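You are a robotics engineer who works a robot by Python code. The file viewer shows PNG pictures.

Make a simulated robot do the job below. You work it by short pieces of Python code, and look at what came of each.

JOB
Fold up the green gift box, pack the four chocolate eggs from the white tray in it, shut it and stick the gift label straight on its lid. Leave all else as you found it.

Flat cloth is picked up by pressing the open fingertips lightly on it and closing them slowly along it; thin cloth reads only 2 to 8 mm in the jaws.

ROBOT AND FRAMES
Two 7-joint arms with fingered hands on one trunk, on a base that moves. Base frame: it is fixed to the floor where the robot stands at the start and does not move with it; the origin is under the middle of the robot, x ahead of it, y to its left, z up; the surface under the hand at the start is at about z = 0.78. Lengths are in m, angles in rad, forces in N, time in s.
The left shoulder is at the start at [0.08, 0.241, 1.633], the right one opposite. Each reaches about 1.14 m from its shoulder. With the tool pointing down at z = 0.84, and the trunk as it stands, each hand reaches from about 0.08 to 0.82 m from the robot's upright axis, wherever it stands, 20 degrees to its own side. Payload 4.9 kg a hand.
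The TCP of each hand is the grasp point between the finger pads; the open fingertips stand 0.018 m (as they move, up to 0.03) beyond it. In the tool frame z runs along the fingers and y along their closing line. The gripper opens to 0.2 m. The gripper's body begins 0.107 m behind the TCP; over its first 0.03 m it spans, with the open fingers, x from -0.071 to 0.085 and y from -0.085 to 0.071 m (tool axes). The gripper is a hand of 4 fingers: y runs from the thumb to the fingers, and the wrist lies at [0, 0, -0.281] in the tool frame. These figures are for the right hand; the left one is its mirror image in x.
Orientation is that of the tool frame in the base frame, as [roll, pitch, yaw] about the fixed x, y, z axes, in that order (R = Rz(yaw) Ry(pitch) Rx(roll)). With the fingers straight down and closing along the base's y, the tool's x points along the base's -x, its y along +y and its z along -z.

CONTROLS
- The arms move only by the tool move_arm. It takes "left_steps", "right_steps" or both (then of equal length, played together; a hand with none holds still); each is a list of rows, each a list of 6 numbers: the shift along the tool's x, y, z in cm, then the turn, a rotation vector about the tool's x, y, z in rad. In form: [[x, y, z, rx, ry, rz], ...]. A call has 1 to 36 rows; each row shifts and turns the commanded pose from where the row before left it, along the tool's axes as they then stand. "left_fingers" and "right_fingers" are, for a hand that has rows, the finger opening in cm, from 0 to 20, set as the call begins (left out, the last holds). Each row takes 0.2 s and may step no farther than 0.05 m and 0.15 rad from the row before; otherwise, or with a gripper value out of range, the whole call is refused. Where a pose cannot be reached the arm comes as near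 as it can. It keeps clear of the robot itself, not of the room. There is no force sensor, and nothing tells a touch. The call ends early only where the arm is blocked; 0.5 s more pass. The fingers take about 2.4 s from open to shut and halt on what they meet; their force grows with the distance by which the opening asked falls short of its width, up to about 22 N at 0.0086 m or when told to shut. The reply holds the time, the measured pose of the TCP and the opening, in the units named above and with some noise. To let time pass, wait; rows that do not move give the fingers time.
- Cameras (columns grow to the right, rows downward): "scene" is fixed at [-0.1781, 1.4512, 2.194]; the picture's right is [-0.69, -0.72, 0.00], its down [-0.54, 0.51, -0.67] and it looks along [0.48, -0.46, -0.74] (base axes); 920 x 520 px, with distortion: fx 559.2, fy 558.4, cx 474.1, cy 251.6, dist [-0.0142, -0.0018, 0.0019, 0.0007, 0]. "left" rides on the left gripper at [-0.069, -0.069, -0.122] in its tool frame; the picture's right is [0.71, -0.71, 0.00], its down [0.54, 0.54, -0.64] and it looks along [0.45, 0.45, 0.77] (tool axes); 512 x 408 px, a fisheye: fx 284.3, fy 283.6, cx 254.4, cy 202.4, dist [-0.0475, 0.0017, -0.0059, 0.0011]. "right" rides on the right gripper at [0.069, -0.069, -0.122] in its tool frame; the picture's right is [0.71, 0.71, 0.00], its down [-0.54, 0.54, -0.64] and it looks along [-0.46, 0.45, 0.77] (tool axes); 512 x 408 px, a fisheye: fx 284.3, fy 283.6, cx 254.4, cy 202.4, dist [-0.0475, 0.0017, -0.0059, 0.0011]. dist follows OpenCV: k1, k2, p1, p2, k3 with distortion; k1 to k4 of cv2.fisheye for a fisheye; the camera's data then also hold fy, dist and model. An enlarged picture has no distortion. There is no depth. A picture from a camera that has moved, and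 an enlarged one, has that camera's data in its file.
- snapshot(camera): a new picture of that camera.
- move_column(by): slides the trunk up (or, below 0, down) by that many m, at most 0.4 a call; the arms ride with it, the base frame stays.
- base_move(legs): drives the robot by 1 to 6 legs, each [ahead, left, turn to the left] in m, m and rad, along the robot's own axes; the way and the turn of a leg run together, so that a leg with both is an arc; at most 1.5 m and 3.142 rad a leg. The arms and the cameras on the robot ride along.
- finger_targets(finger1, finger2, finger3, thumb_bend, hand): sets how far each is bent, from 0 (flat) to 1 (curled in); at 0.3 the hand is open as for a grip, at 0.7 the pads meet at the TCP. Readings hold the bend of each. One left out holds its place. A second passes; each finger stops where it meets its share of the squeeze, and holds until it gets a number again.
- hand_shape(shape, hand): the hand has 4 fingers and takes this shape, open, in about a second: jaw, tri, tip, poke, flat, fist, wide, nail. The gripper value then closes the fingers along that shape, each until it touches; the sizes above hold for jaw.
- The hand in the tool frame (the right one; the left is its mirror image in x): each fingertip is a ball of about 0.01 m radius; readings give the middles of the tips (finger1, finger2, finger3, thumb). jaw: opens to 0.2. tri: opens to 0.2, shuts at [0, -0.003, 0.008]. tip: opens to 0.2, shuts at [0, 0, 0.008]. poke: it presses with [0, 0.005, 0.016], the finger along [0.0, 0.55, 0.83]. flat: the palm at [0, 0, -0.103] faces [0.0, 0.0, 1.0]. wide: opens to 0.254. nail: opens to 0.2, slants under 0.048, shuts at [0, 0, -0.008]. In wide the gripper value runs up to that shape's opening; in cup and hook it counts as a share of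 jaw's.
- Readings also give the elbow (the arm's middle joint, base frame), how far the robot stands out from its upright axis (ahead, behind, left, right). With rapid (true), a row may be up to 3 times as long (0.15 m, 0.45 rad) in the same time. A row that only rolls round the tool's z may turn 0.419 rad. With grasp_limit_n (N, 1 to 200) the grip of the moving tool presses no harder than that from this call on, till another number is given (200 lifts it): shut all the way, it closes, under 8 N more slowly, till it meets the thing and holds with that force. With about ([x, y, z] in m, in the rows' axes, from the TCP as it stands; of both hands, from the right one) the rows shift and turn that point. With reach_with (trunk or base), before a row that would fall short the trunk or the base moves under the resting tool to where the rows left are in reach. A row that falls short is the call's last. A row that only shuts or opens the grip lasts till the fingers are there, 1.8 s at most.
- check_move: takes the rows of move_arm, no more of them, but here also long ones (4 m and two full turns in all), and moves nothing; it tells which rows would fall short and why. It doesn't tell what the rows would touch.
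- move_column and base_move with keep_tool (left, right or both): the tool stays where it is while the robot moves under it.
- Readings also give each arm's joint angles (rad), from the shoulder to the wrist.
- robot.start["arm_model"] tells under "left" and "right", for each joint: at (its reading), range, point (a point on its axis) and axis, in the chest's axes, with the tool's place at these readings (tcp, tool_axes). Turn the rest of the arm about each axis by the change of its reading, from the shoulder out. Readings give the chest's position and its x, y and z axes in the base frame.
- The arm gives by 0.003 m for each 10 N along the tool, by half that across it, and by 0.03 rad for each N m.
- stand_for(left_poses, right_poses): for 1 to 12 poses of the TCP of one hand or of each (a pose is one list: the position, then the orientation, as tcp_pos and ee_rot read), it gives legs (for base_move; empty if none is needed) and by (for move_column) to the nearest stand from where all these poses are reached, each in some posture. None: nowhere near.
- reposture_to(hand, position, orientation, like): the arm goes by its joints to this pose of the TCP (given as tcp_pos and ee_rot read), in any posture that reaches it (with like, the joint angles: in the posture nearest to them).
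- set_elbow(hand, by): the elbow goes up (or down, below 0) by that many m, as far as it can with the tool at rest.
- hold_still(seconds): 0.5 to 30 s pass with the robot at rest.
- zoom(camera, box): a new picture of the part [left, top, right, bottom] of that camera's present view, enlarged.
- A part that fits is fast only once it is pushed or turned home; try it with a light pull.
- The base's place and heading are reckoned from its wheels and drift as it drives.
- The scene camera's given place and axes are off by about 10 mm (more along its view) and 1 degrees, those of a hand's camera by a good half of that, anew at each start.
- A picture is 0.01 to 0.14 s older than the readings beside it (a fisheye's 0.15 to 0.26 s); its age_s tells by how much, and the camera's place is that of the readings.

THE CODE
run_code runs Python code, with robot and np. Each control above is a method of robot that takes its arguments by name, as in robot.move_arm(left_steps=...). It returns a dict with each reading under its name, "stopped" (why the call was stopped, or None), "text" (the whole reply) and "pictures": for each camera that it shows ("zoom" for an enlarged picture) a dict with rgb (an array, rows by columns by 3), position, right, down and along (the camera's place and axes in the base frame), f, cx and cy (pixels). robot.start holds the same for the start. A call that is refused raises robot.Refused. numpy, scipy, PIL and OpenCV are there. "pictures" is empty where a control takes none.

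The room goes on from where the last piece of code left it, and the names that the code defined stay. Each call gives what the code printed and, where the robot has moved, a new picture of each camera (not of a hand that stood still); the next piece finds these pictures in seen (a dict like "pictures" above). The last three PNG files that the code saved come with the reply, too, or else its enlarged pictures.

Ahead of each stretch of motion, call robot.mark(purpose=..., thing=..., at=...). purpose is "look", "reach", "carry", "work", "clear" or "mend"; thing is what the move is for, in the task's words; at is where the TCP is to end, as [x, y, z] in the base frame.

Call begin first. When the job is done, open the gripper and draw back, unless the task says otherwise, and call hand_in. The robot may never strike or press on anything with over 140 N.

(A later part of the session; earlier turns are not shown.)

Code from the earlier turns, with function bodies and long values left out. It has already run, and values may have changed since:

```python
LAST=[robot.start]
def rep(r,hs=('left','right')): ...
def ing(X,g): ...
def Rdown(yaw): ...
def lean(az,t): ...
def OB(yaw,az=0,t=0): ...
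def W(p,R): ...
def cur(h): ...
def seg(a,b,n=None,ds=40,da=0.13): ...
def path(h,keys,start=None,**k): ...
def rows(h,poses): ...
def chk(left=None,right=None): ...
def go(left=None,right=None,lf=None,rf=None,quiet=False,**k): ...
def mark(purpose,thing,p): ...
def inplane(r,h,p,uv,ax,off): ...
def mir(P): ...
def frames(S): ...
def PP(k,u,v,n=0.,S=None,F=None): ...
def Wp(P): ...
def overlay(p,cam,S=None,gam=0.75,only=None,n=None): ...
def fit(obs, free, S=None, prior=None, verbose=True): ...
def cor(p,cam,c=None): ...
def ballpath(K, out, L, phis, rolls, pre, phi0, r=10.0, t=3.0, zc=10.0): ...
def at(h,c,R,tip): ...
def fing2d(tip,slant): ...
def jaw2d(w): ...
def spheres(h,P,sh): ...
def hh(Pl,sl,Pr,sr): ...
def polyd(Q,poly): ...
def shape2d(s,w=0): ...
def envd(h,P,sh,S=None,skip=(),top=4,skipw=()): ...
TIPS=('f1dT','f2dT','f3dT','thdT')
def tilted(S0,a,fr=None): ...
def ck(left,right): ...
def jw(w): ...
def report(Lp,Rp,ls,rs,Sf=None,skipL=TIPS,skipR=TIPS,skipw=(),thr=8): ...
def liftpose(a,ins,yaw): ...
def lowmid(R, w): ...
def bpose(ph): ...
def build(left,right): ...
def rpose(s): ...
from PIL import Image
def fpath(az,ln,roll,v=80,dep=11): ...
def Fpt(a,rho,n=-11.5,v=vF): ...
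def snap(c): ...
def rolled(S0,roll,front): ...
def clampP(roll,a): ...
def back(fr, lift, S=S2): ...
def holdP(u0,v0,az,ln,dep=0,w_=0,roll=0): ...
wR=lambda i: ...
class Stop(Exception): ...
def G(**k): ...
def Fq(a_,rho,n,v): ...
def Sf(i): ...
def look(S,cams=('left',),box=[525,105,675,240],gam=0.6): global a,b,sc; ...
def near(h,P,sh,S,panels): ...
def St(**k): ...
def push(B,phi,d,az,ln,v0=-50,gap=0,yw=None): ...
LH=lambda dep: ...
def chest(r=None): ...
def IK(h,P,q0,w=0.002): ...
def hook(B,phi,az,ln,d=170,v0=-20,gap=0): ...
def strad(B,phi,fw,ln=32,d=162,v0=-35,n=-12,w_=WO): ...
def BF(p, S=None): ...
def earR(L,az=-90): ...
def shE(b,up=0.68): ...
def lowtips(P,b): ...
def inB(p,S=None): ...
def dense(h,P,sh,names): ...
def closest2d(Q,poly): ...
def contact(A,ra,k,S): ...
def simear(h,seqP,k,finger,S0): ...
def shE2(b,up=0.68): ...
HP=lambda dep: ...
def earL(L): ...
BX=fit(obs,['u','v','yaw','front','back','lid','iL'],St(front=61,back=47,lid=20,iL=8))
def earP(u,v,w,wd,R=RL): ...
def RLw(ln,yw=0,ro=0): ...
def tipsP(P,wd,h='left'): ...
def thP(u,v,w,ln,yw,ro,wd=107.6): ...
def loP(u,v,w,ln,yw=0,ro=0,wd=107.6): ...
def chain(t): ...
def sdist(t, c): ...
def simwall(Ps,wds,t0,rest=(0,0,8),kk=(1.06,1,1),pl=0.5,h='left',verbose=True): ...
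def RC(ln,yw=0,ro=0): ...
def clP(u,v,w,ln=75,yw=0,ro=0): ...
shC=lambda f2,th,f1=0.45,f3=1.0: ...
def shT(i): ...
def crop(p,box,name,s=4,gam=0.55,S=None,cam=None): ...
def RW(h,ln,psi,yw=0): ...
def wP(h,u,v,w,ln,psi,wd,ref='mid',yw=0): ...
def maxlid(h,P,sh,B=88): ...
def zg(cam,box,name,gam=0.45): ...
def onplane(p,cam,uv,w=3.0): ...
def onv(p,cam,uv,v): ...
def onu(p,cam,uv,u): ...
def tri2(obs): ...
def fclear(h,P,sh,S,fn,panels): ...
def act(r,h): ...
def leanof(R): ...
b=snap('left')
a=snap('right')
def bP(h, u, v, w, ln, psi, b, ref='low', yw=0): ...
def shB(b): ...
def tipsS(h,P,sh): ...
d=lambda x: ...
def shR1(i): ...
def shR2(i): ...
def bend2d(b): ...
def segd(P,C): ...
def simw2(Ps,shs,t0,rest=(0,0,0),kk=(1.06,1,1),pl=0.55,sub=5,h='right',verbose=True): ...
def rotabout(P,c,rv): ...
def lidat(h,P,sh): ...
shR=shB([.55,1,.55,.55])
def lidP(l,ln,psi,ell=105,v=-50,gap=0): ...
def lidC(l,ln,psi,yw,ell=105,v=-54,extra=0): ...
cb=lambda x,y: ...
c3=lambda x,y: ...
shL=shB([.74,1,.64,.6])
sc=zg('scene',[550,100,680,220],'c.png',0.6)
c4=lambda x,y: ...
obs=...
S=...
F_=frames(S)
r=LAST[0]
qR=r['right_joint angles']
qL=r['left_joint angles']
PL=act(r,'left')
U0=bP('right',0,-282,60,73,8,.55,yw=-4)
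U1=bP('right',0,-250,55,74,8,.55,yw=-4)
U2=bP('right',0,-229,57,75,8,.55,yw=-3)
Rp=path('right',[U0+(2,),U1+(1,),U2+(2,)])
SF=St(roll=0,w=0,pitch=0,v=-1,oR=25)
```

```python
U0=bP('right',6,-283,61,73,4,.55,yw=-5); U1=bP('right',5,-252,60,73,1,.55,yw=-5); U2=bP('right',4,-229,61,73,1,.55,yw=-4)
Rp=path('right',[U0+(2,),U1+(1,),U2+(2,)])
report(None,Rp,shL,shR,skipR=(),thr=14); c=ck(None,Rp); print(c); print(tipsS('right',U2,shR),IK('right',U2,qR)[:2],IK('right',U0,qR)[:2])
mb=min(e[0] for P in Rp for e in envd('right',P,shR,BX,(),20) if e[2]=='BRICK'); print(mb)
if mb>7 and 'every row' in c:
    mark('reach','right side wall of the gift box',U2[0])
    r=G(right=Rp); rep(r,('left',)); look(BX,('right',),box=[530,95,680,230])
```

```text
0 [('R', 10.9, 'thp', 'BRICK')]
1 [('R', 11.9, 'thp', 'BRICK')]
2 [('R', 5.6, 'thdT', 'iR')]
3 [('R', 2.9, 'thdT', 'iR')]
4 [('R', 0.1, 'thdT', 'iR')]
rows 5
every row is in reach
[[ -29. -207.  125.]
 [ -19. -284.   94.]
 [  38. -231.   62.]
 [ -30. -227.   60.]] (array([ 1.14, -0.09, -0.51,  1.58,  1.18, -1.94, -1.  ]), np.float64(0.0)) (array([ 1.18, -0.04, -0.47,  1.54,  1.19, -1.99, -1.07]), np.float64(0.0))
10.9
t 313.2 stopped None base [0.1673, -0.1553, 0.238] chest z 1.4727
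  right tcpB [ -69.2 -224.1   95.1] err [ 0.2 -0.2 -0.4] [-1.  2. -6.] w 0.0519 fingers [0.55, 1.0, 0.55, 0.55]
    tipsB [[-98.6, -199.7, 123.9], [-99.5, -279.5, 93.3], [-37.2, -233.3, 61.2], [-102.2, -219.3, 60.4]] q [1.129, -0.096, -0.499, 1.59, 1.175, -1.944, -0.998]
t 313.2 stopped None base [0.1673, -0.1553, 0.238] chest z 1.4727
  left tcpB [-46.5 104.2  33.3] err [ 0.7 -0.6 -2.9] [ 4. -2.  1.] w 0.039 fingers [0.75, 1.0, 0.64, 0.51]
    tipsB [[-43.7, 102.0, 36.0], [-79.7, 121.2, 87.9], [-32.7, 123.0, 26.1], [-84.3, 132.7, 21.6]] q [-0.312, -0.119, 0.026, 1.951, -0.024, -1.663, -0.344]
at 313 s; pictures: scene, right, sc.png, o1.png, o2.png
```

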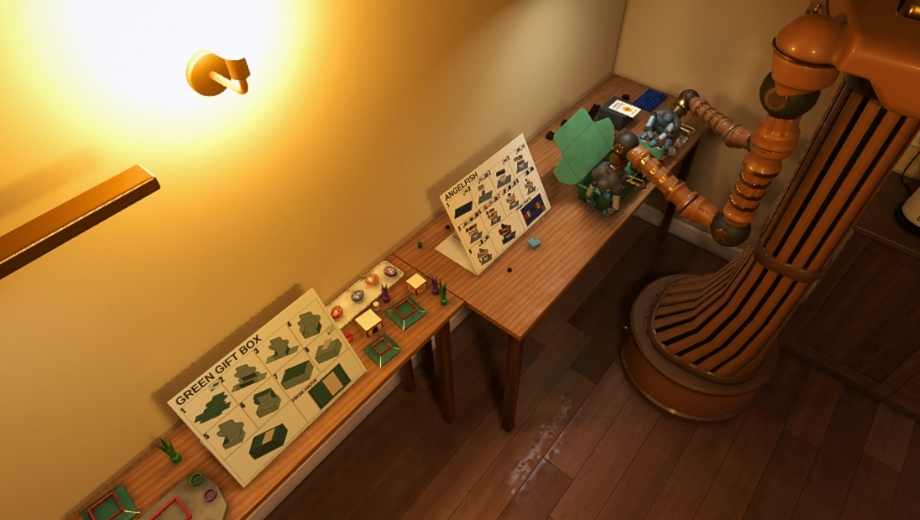

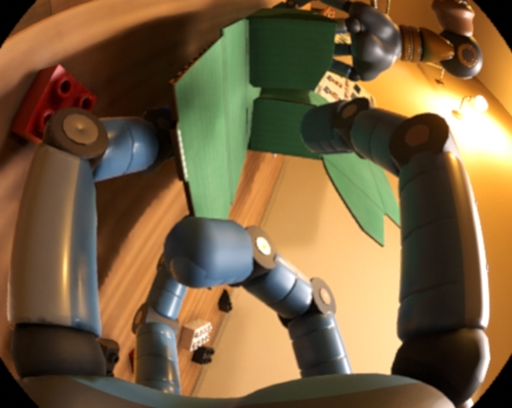

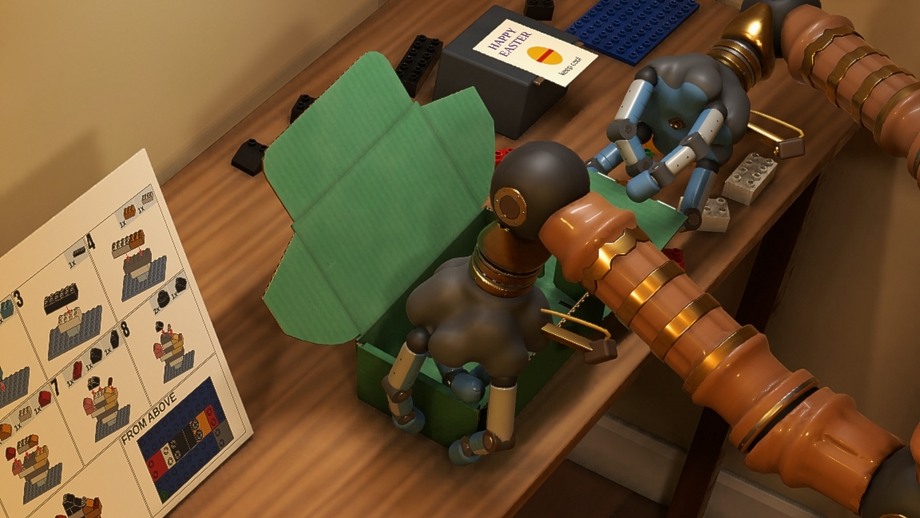

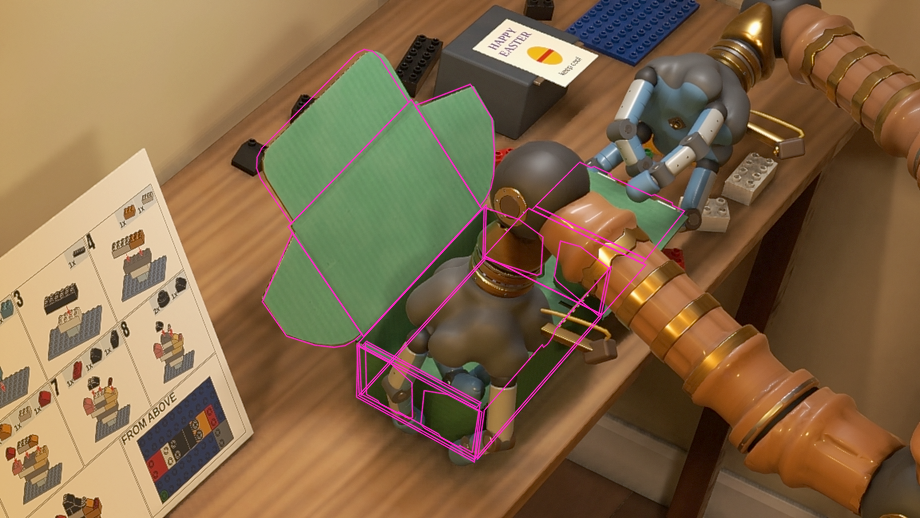

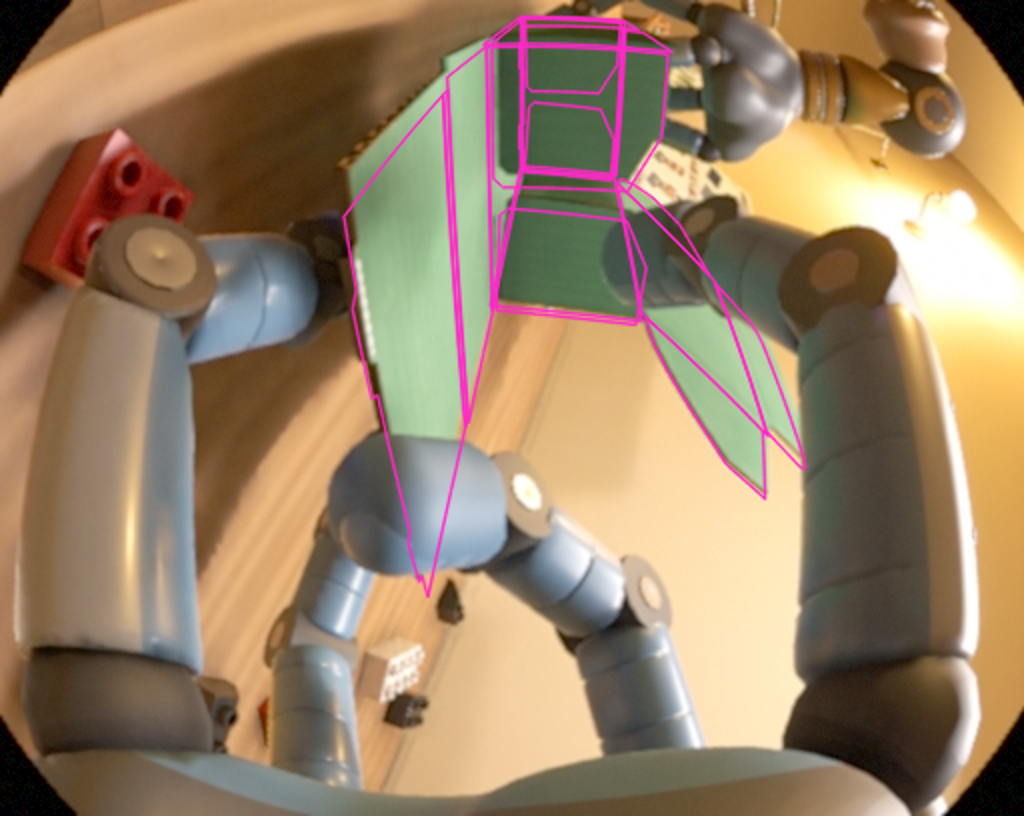

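```python
PLc=cur('left')
K=[(PLc[0]+d((8,1,14)),PLc[1],1),(PLc[0]+d((14,0,40)),PLc[1],1),(PLc[0]+d((16,-4,68)),PLc[1],2)]
Lp=path('left',K); print(ck(Lp,None))
mark('reach','floor of the gift box: hold it down',BF((4,36,20)))
r=robot.finger_targets(finger1=0.64,finger3=0.56,thumb_bend=0.5,hand='left'); print(r['left_bend'])
r=G(left=Lp)
look(St(roll=-3,w=6,oR=20),('left','right'),box=[530,95,680,230])
```

```text
every row is in reach
[0.66, 1.0, 0.57, 0.5]
t 315.8 stopped None base [0.1674, -0.1553, 0.238] chest z 1.473
  left tcpB [-31.8  97.3 100.4] err [ 0.1 -1.4 -3.8] [ 1. -1. -0.] w 0.0519 fingers [0.64, 1.0, 0.56, 0.5]
    tipsB [[-43.3, 76.2, 91.5], [-62.3, 114.0, 152.5], [-4.2, 132.9, 95.0], [-79.2, 131.9, 83.4]] q [-0.309, -0.051, 0.024, 2.046, -0.024, -1.826, -0.349]
at 316 s; pictures: scene, left, o1.png, o3.png, o2.png
```

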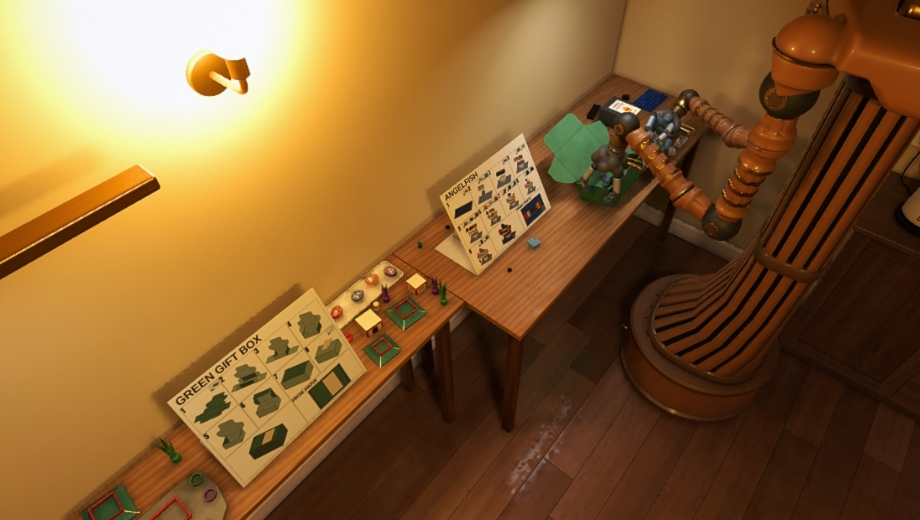

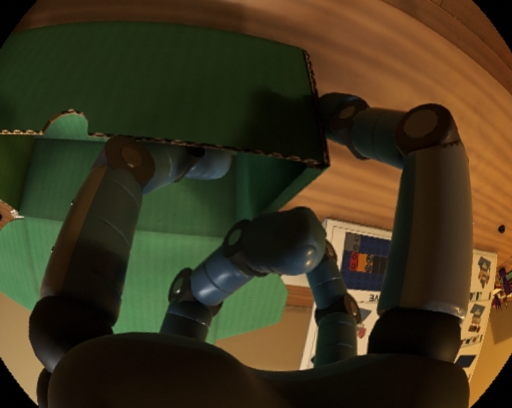

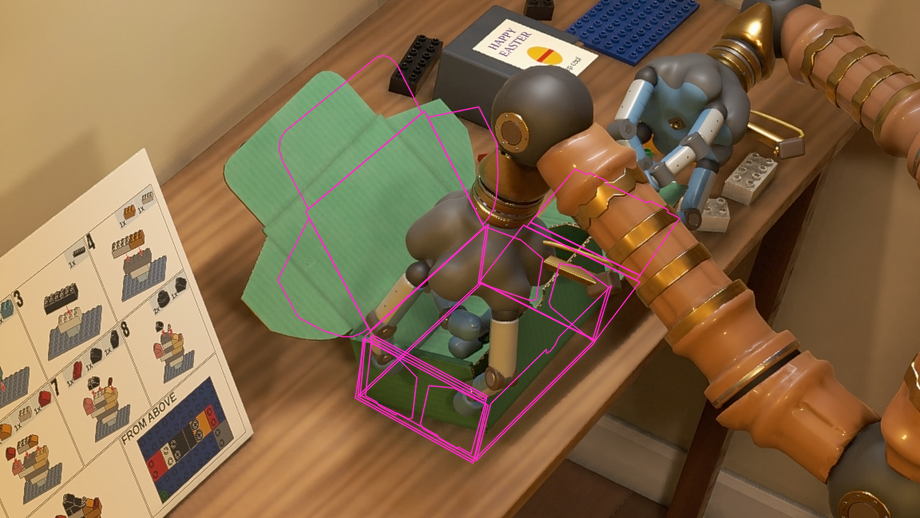

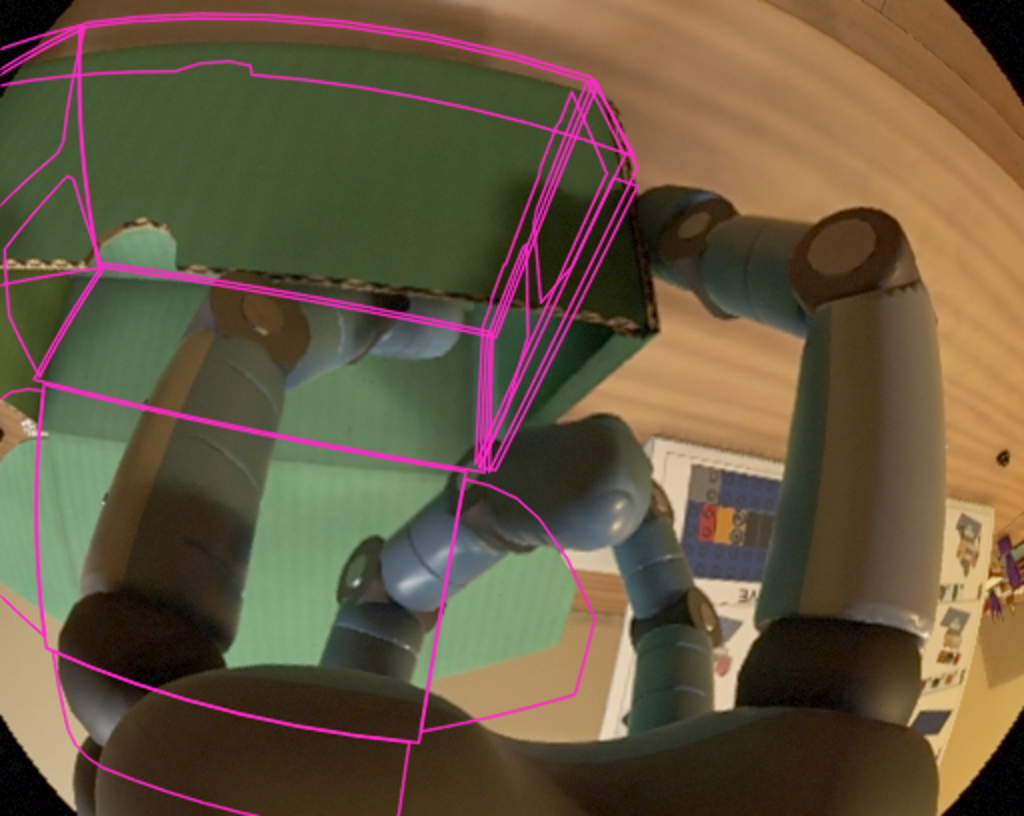

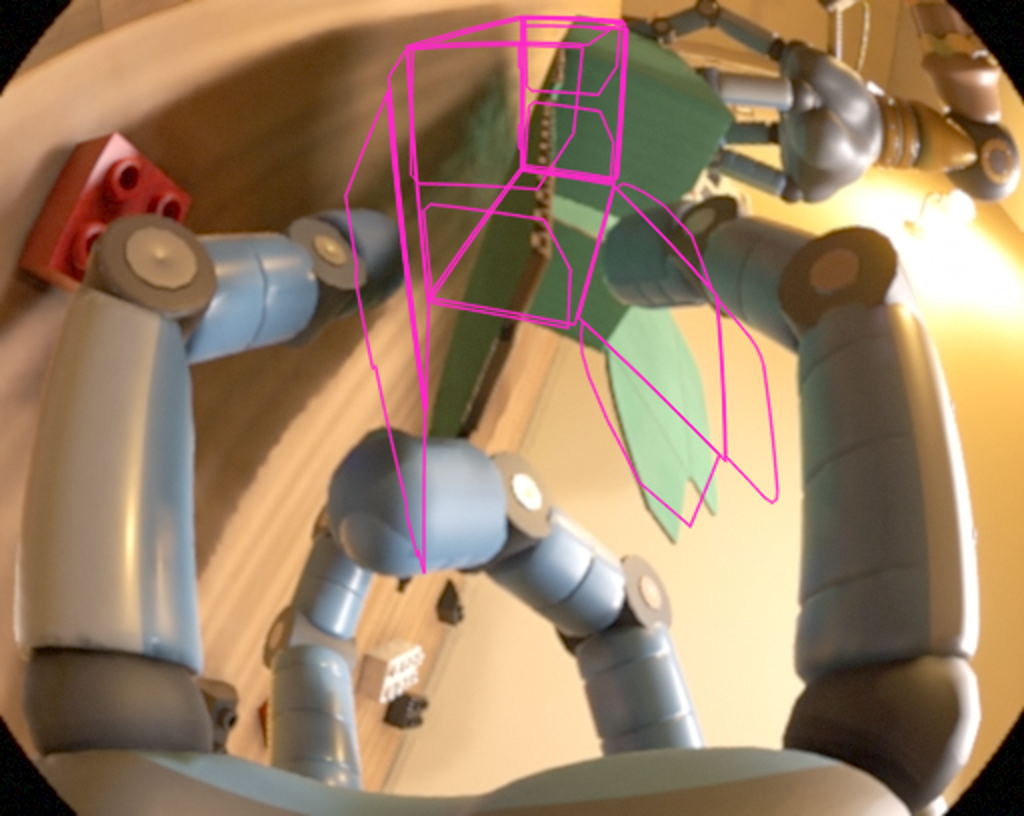

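```python
sc=zg('scene',[540,100,670,220],'c.png',0.6)
Image.fromarray((255*(b['rgb']/255.)**0.55).astype(np.uint8)).crop((0,0,400,380)).resize((1200,1140),Image.LANCZOS).save('b.png')
Image.fromarray((255*(a['rgb']/255.)**0.7).astype(np.uint8)).crop((170,0,450,290)).resize((1120,1160),Image.LANCZOS).save('a.png')
```

```text
at 316 s; pictures: c.png, b.png, a.png
```

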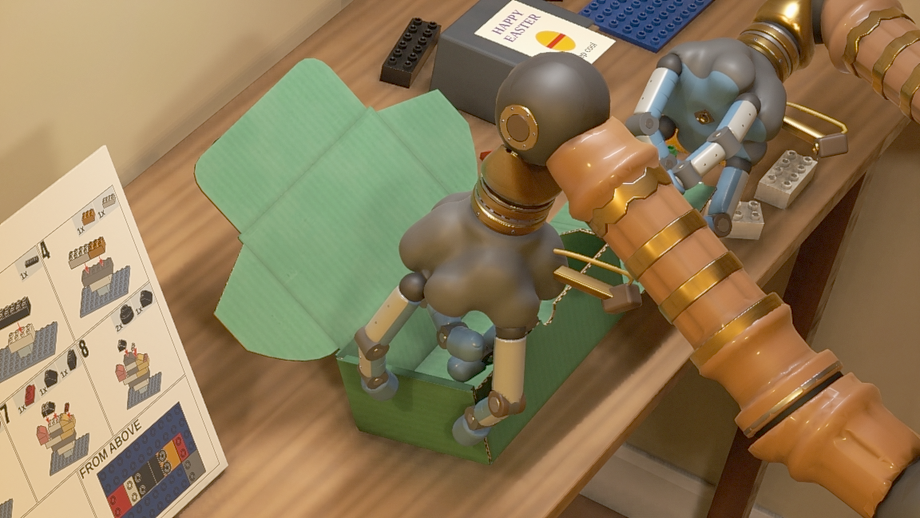

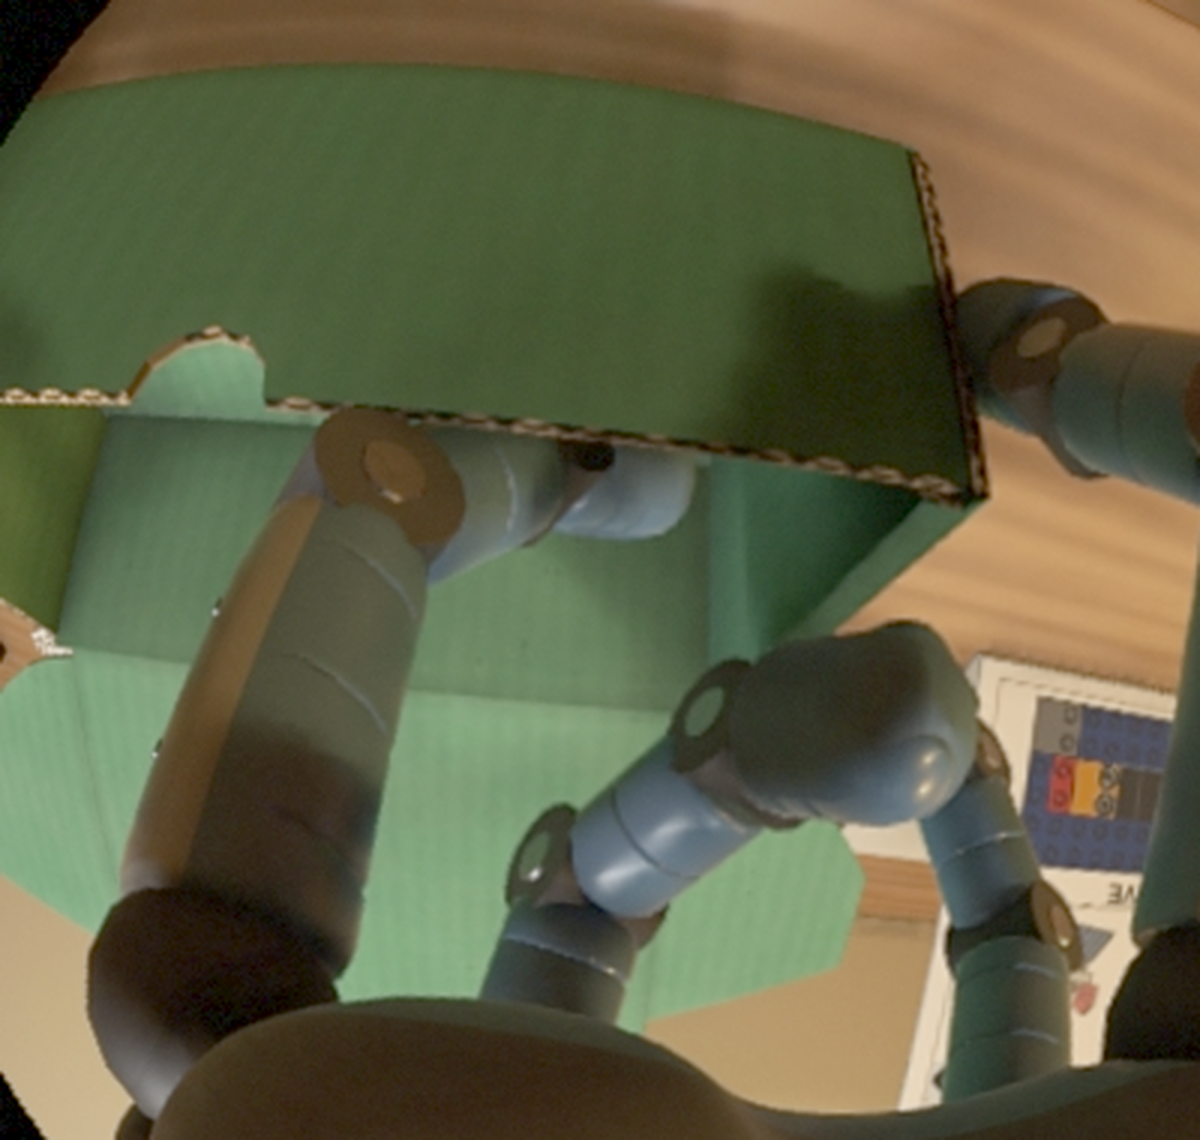

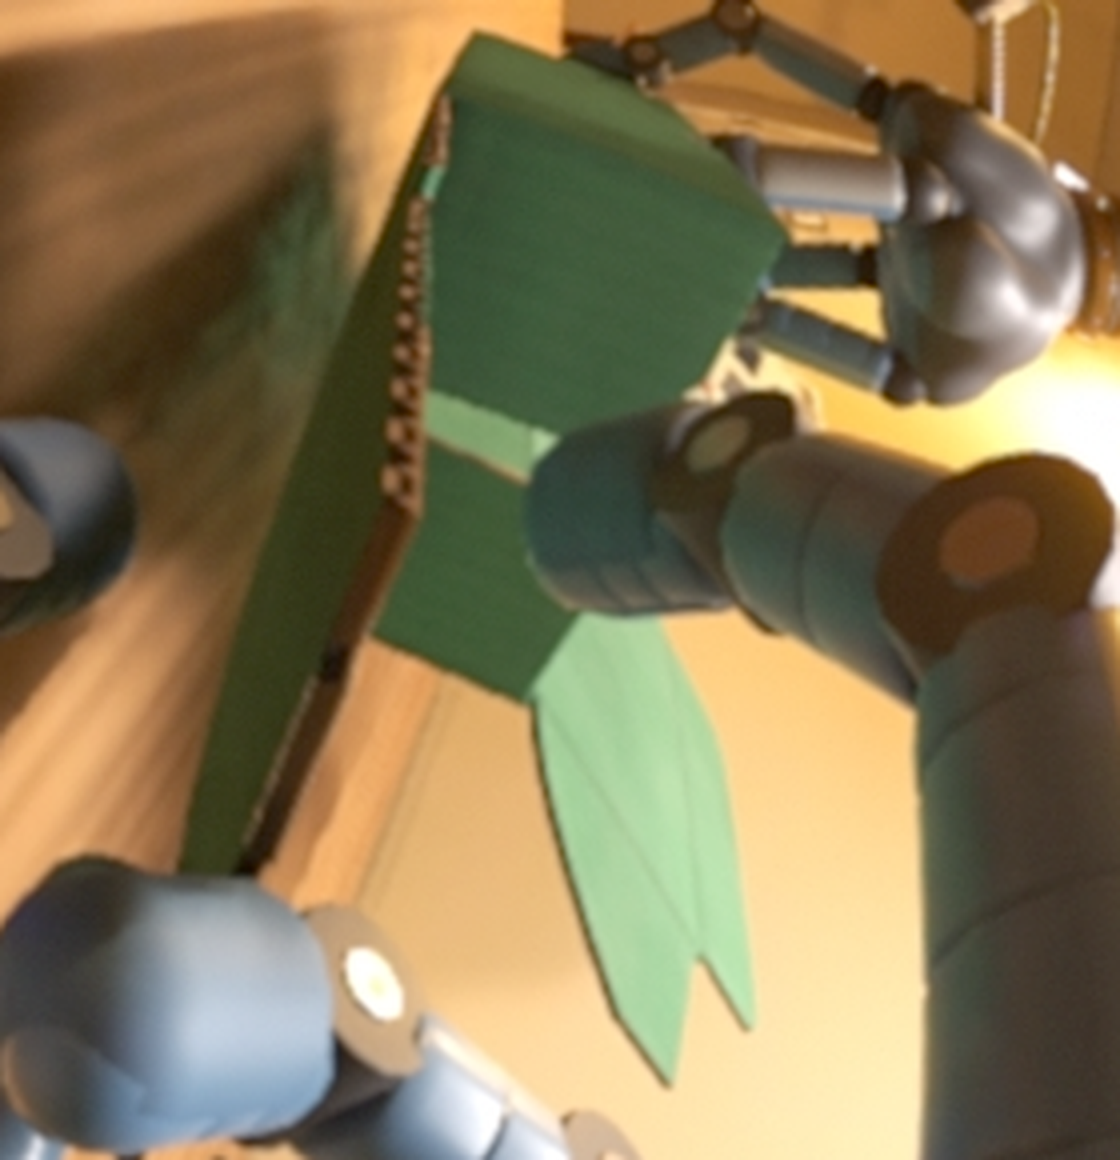

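```python
c3=lambda x,y:(x/3-1/3,y/3-1/3); c4=lambda x,y:(170+x/4-3/8,y/4-3/8)
obs=[('scene',sc,(356,429),'oL',(67.5,108,-1.5)),('scene',sc,(336,358),'oL',(67.5,186.5,-1.5)),('scene',sc,(490,464),'oL',(-67.5,108,-1.5)),('scene',sc,(472,391),'oL',(-67.5,186.5,-1.5)),
('scene',sc,(215,315),'dL',(243,166.5,0)),('scene',sc,(247,349),'dL',(202,166.5,0)),('scene',sc,(436,90),'dR',(243,-166.5,0)),('scene',sc,(239,238),'lid',(276,97.5,0)),
('left',b,c3(918,150),'oL',(-67.5,108,-1.5)),('left',b,c3(988,495),'oL',(-67.5,186.5,-1.5)),('left',b,c3(108,417),'base',(65,-104,1.5)),('left',b,c3(265,403),'front',(-143.5,11,0)),('left',b,c3(60,650),'back',(144.5,-104,1.5)),
('right',a,c4(670,1087),'dR',(243,-166.5,0)),('right',a,c4(371,636),'base',(67,-107,1.5)),('right',a,c4(785,238),'front',(-143.5,-105,0)),('right',a,c4(527,700),'back',(143,-105,0)),('right',a,c4(400,505),'iR',(-60.5,-269,0)),('right',a,c4(475,32),'base',(-68,109,-1.5))]
S=fit(obs,['u','v','yaw','front','back','lid','roll','w','pitch','oR'],St(pitch=15,w=40))
look(S,('left','right'),box=[530,95,680,230])
F_=frames(S); print([PP('base',*q,-1.5,F=F_).round(1) for q in ((-67,109),(67,109),(-67,-108),(67,-108))]); print([PP('iR',*q,-1.5,F=F_).round(1) for q in ((-60,-269),(60,-269))])
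r=LAST[0]; PL=act(r,'left'); PRa=act(r,'right'); shL=shB(r['left_bend'])
print(envd('left',PL,shL,S,(),6)); print(envd('right',PRa,shR,S,(),4))
print(PP('dL',243,166.5,S=S),PP('dL',202,166.5,S=S),PP('tuck',348,73,S=S))
```

```text
{'u': -49.8, 'v': 0.7, 'yaw': -9.4, 'front': 89.8, 'back': 88.0, 'lid': -41.9, 'roll': -10.1, 'w': 41.6, 'pitch': 16.8, 'oR': 2.5} res [ 2.9  2.1  0.1  1.6  1.9  1.2  3.4  4.5  2.3  3.1  5.7  1.7  6.2  2.7
 25.1  2.6  6.1  1.4  3.5]
[array([-101.5,  117.7,   42.7]), array([25.1, 96.8,  4. ]), array([-125.4,  -94.9,   79.2]), array([   1.1, -115.8,   40.5])]
[array([-134.4, -252.7,  110.8]), array([ -21. , -271.4,   76.2])]
[(-1.4, 'thdT', 'oL'), (0.3, 'f1m', 'front'), (1.6, 'thdT', 'eFL'), (5.1, 'thdT', 'iL'), (8.0, 'f3dT', 'sL'), (15.8, 'f3dT', 'eBL')]
[(-5.2, 'f2d', 'iR'), (14.7, 'thp', 'BRICK'), (27.9, 'f1dT', 'sR'), (32.3, 'f1dT', 'oR')]
[144.53247078 161.27325612 115.69629142] [108.55102677 161.94417938  96.05232164] [226.37935158  67.96675469 181.74350858]
at 316 s; pictures: o1.png, o3.png, o2.png
```

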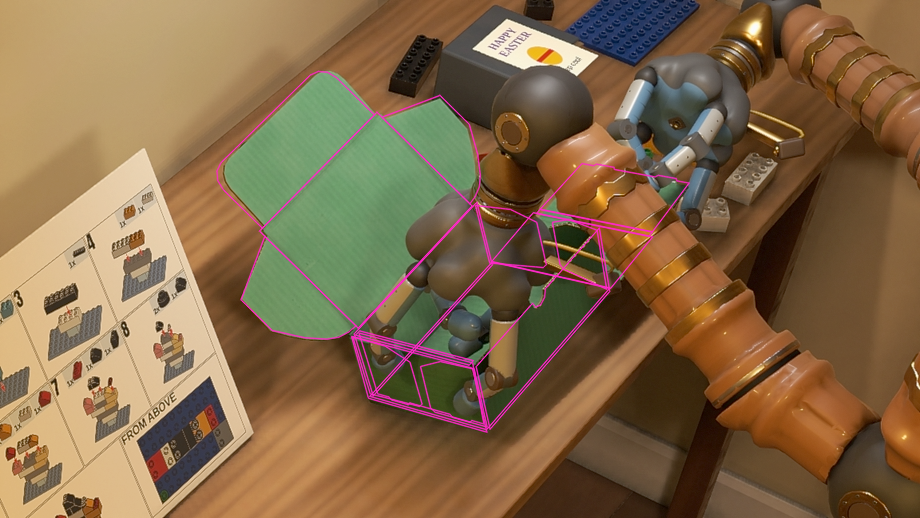

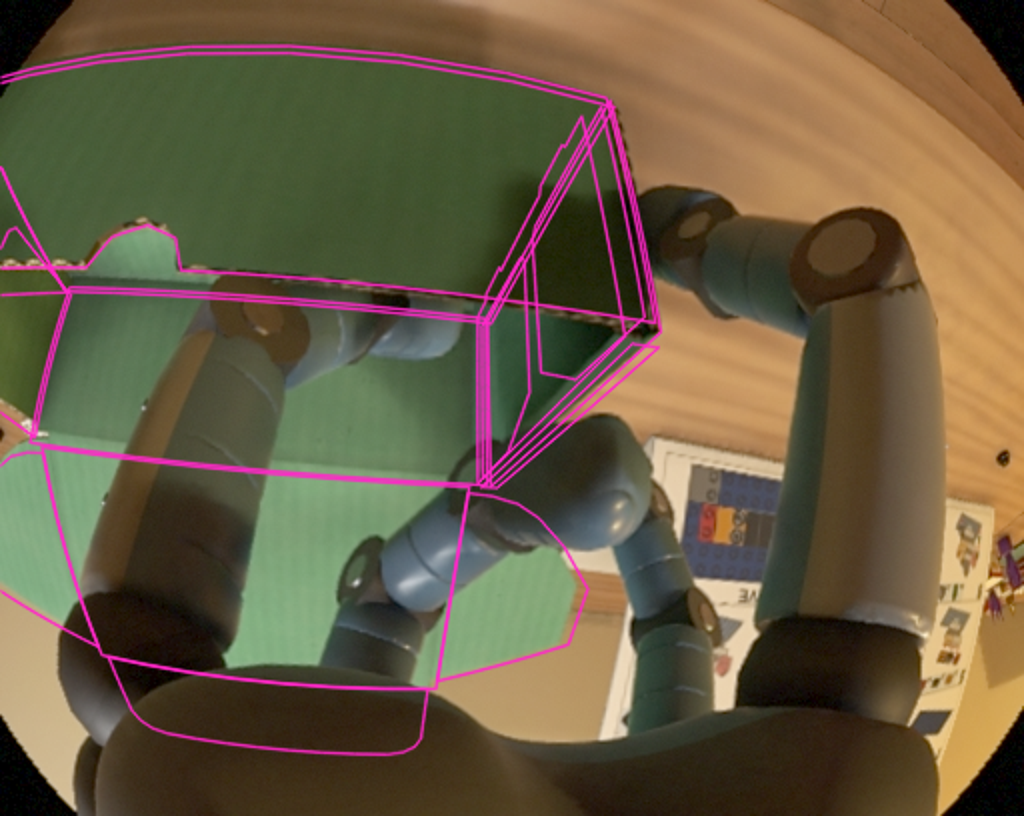

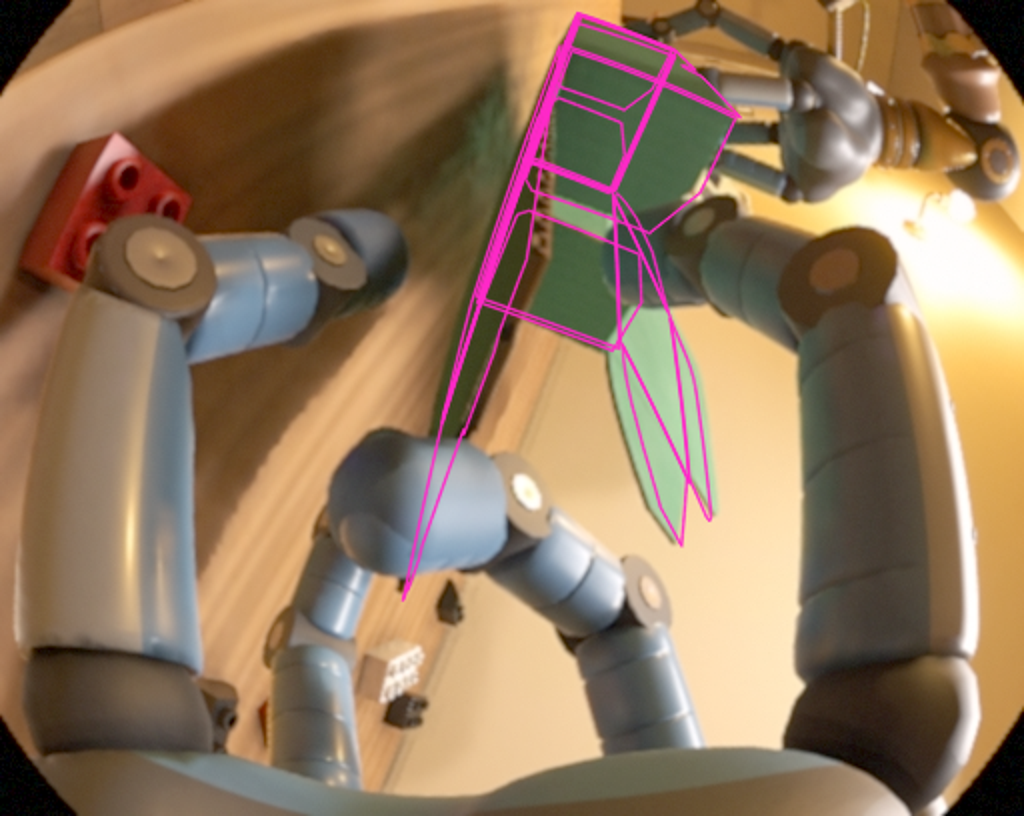

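```python
PLc=cur('left')
K=[(PLc[0]+d((-14,1,-4)),PLc[1],2),(PLc[0]+d((-30,3,-5)),PLc[1],2)]
Lp=path('left',K); print(ck(Lp,None))
mark('mend','gift box: set its front down again',Lp[-1][0])
r=G(left=Lp)
S0=St(u=-48,yaw=-9,roll=-10,w=20,pitch=0,lid=-38,oR=3)
look(S0,('left','right'),box=[530,95,680,230])
```

```text
every row is in reach
t 317.1 stopped None base [0.1674, -0.1553, 0.238] chest z 1.473
  left tcpB [-60.8 105.5  95.4] err [ 0.5 -0.2 -3.8] [-0. -3. -0.] w 0.0513 fingers [0.64, 1.0, 0.56, 0.49]
    tipsB [[-73.3, 84.4, 85.7], [-91.4, 122.1, 147.4], [-33.2, 141.0, 90.0], [-107.3, 139.4, 78.6]] q [-0.311, -0.119, 0.019, 2.101, -0.024, -1.812, -0.344]
at 317 s; pictures: scene, left, o1.png, o3.png, o2.png
```

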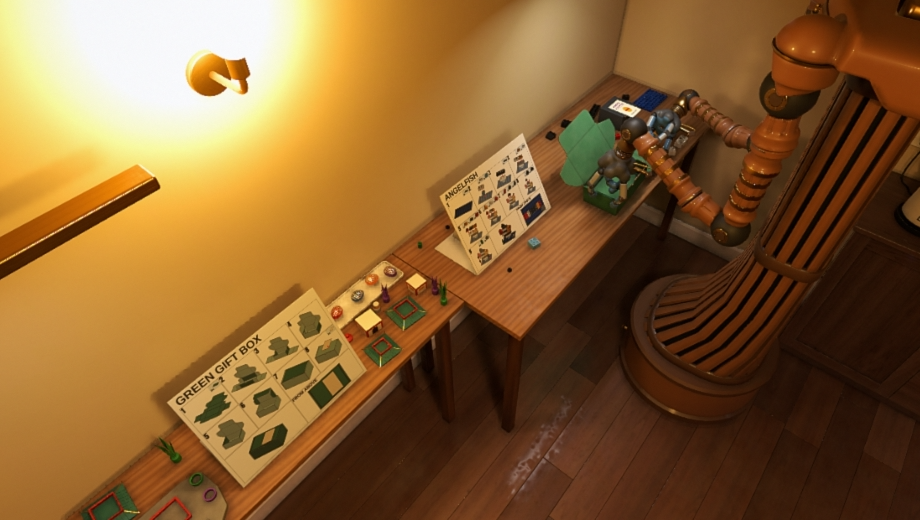

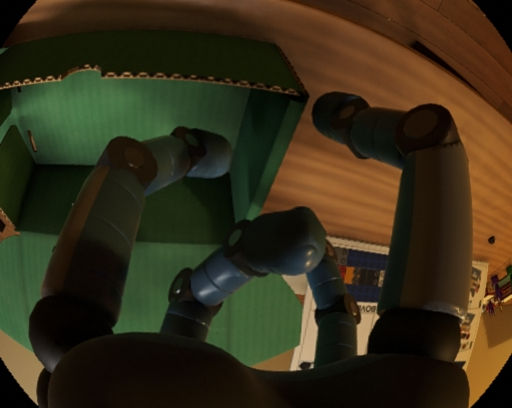

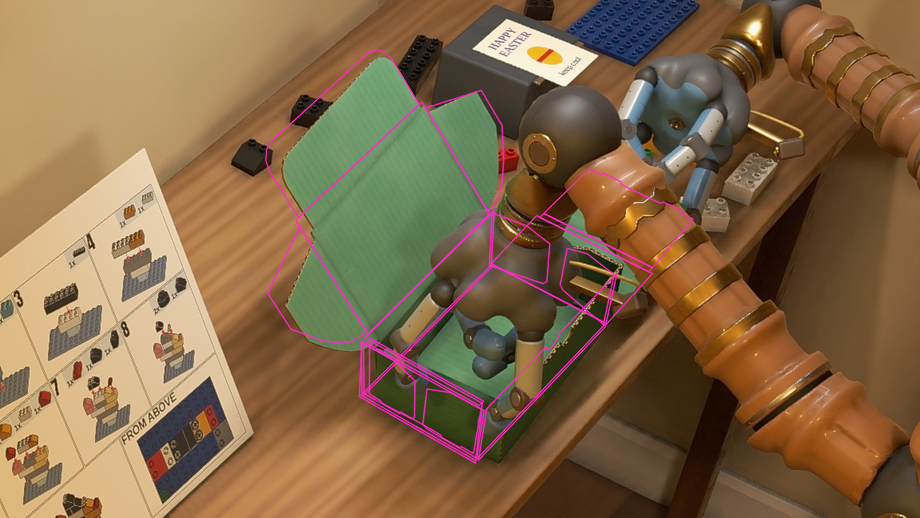

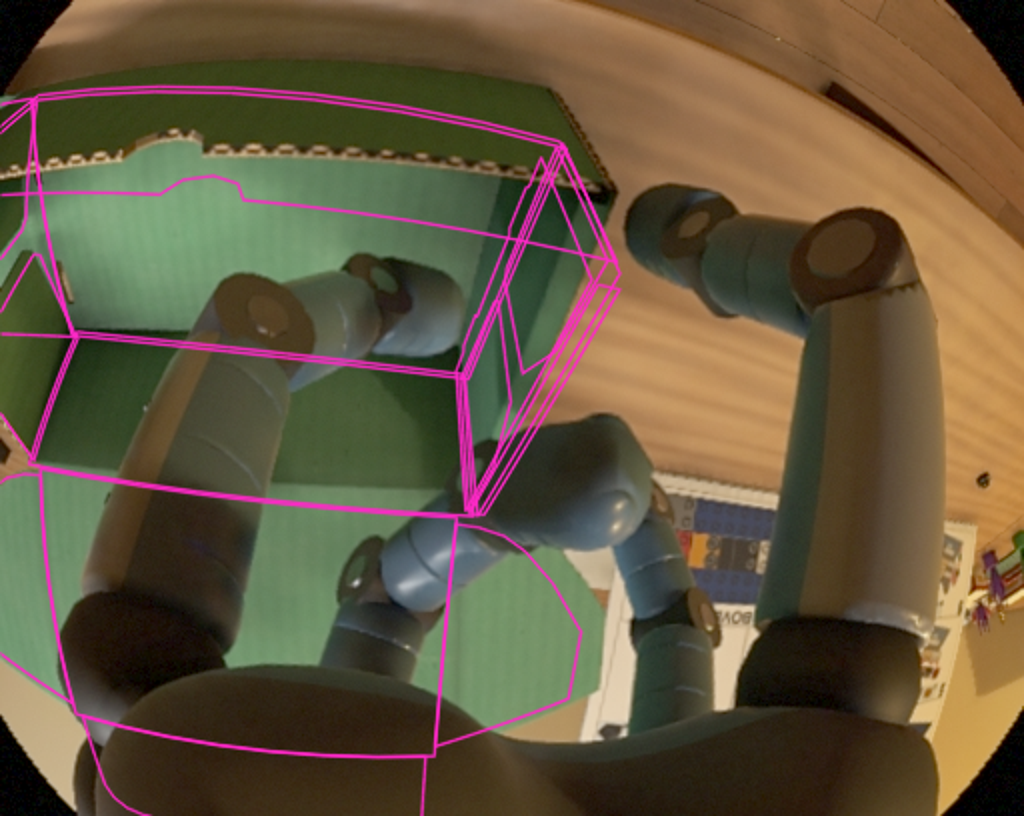

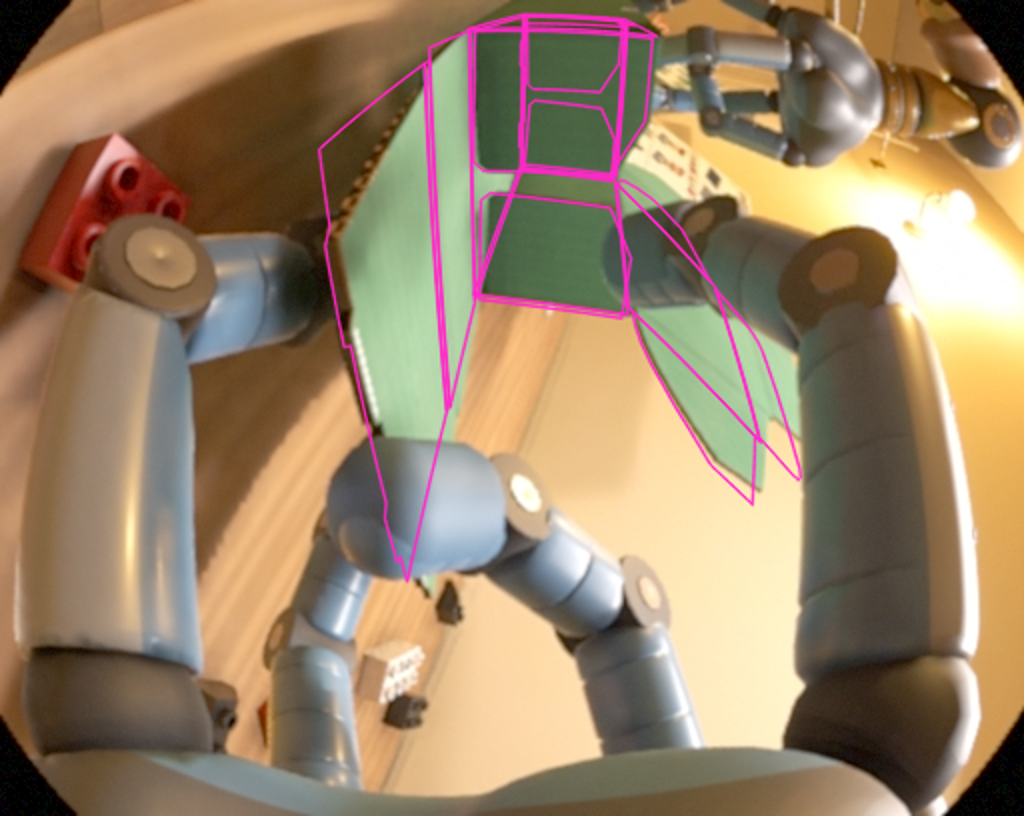

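```python
sc=zg('scene',[550,100,680,220],'c.png',0.6)
Image.fromarray((255*(b['rgb']/255.)**0.55).astype(np.uint8)).crop((0,0,400,380)).resize((1200,1140),Image.LANCZOS).save('b.png')
Image.fromarray((255*(a['rgb']/255.)**0.7).astype(np.uint8)).crop((140,0,420,310)).resize((1120,1240),Image.LANCZOS).save('a.png')
```

```text
at 317 s; pictures: c.png, b.png, a.png
```

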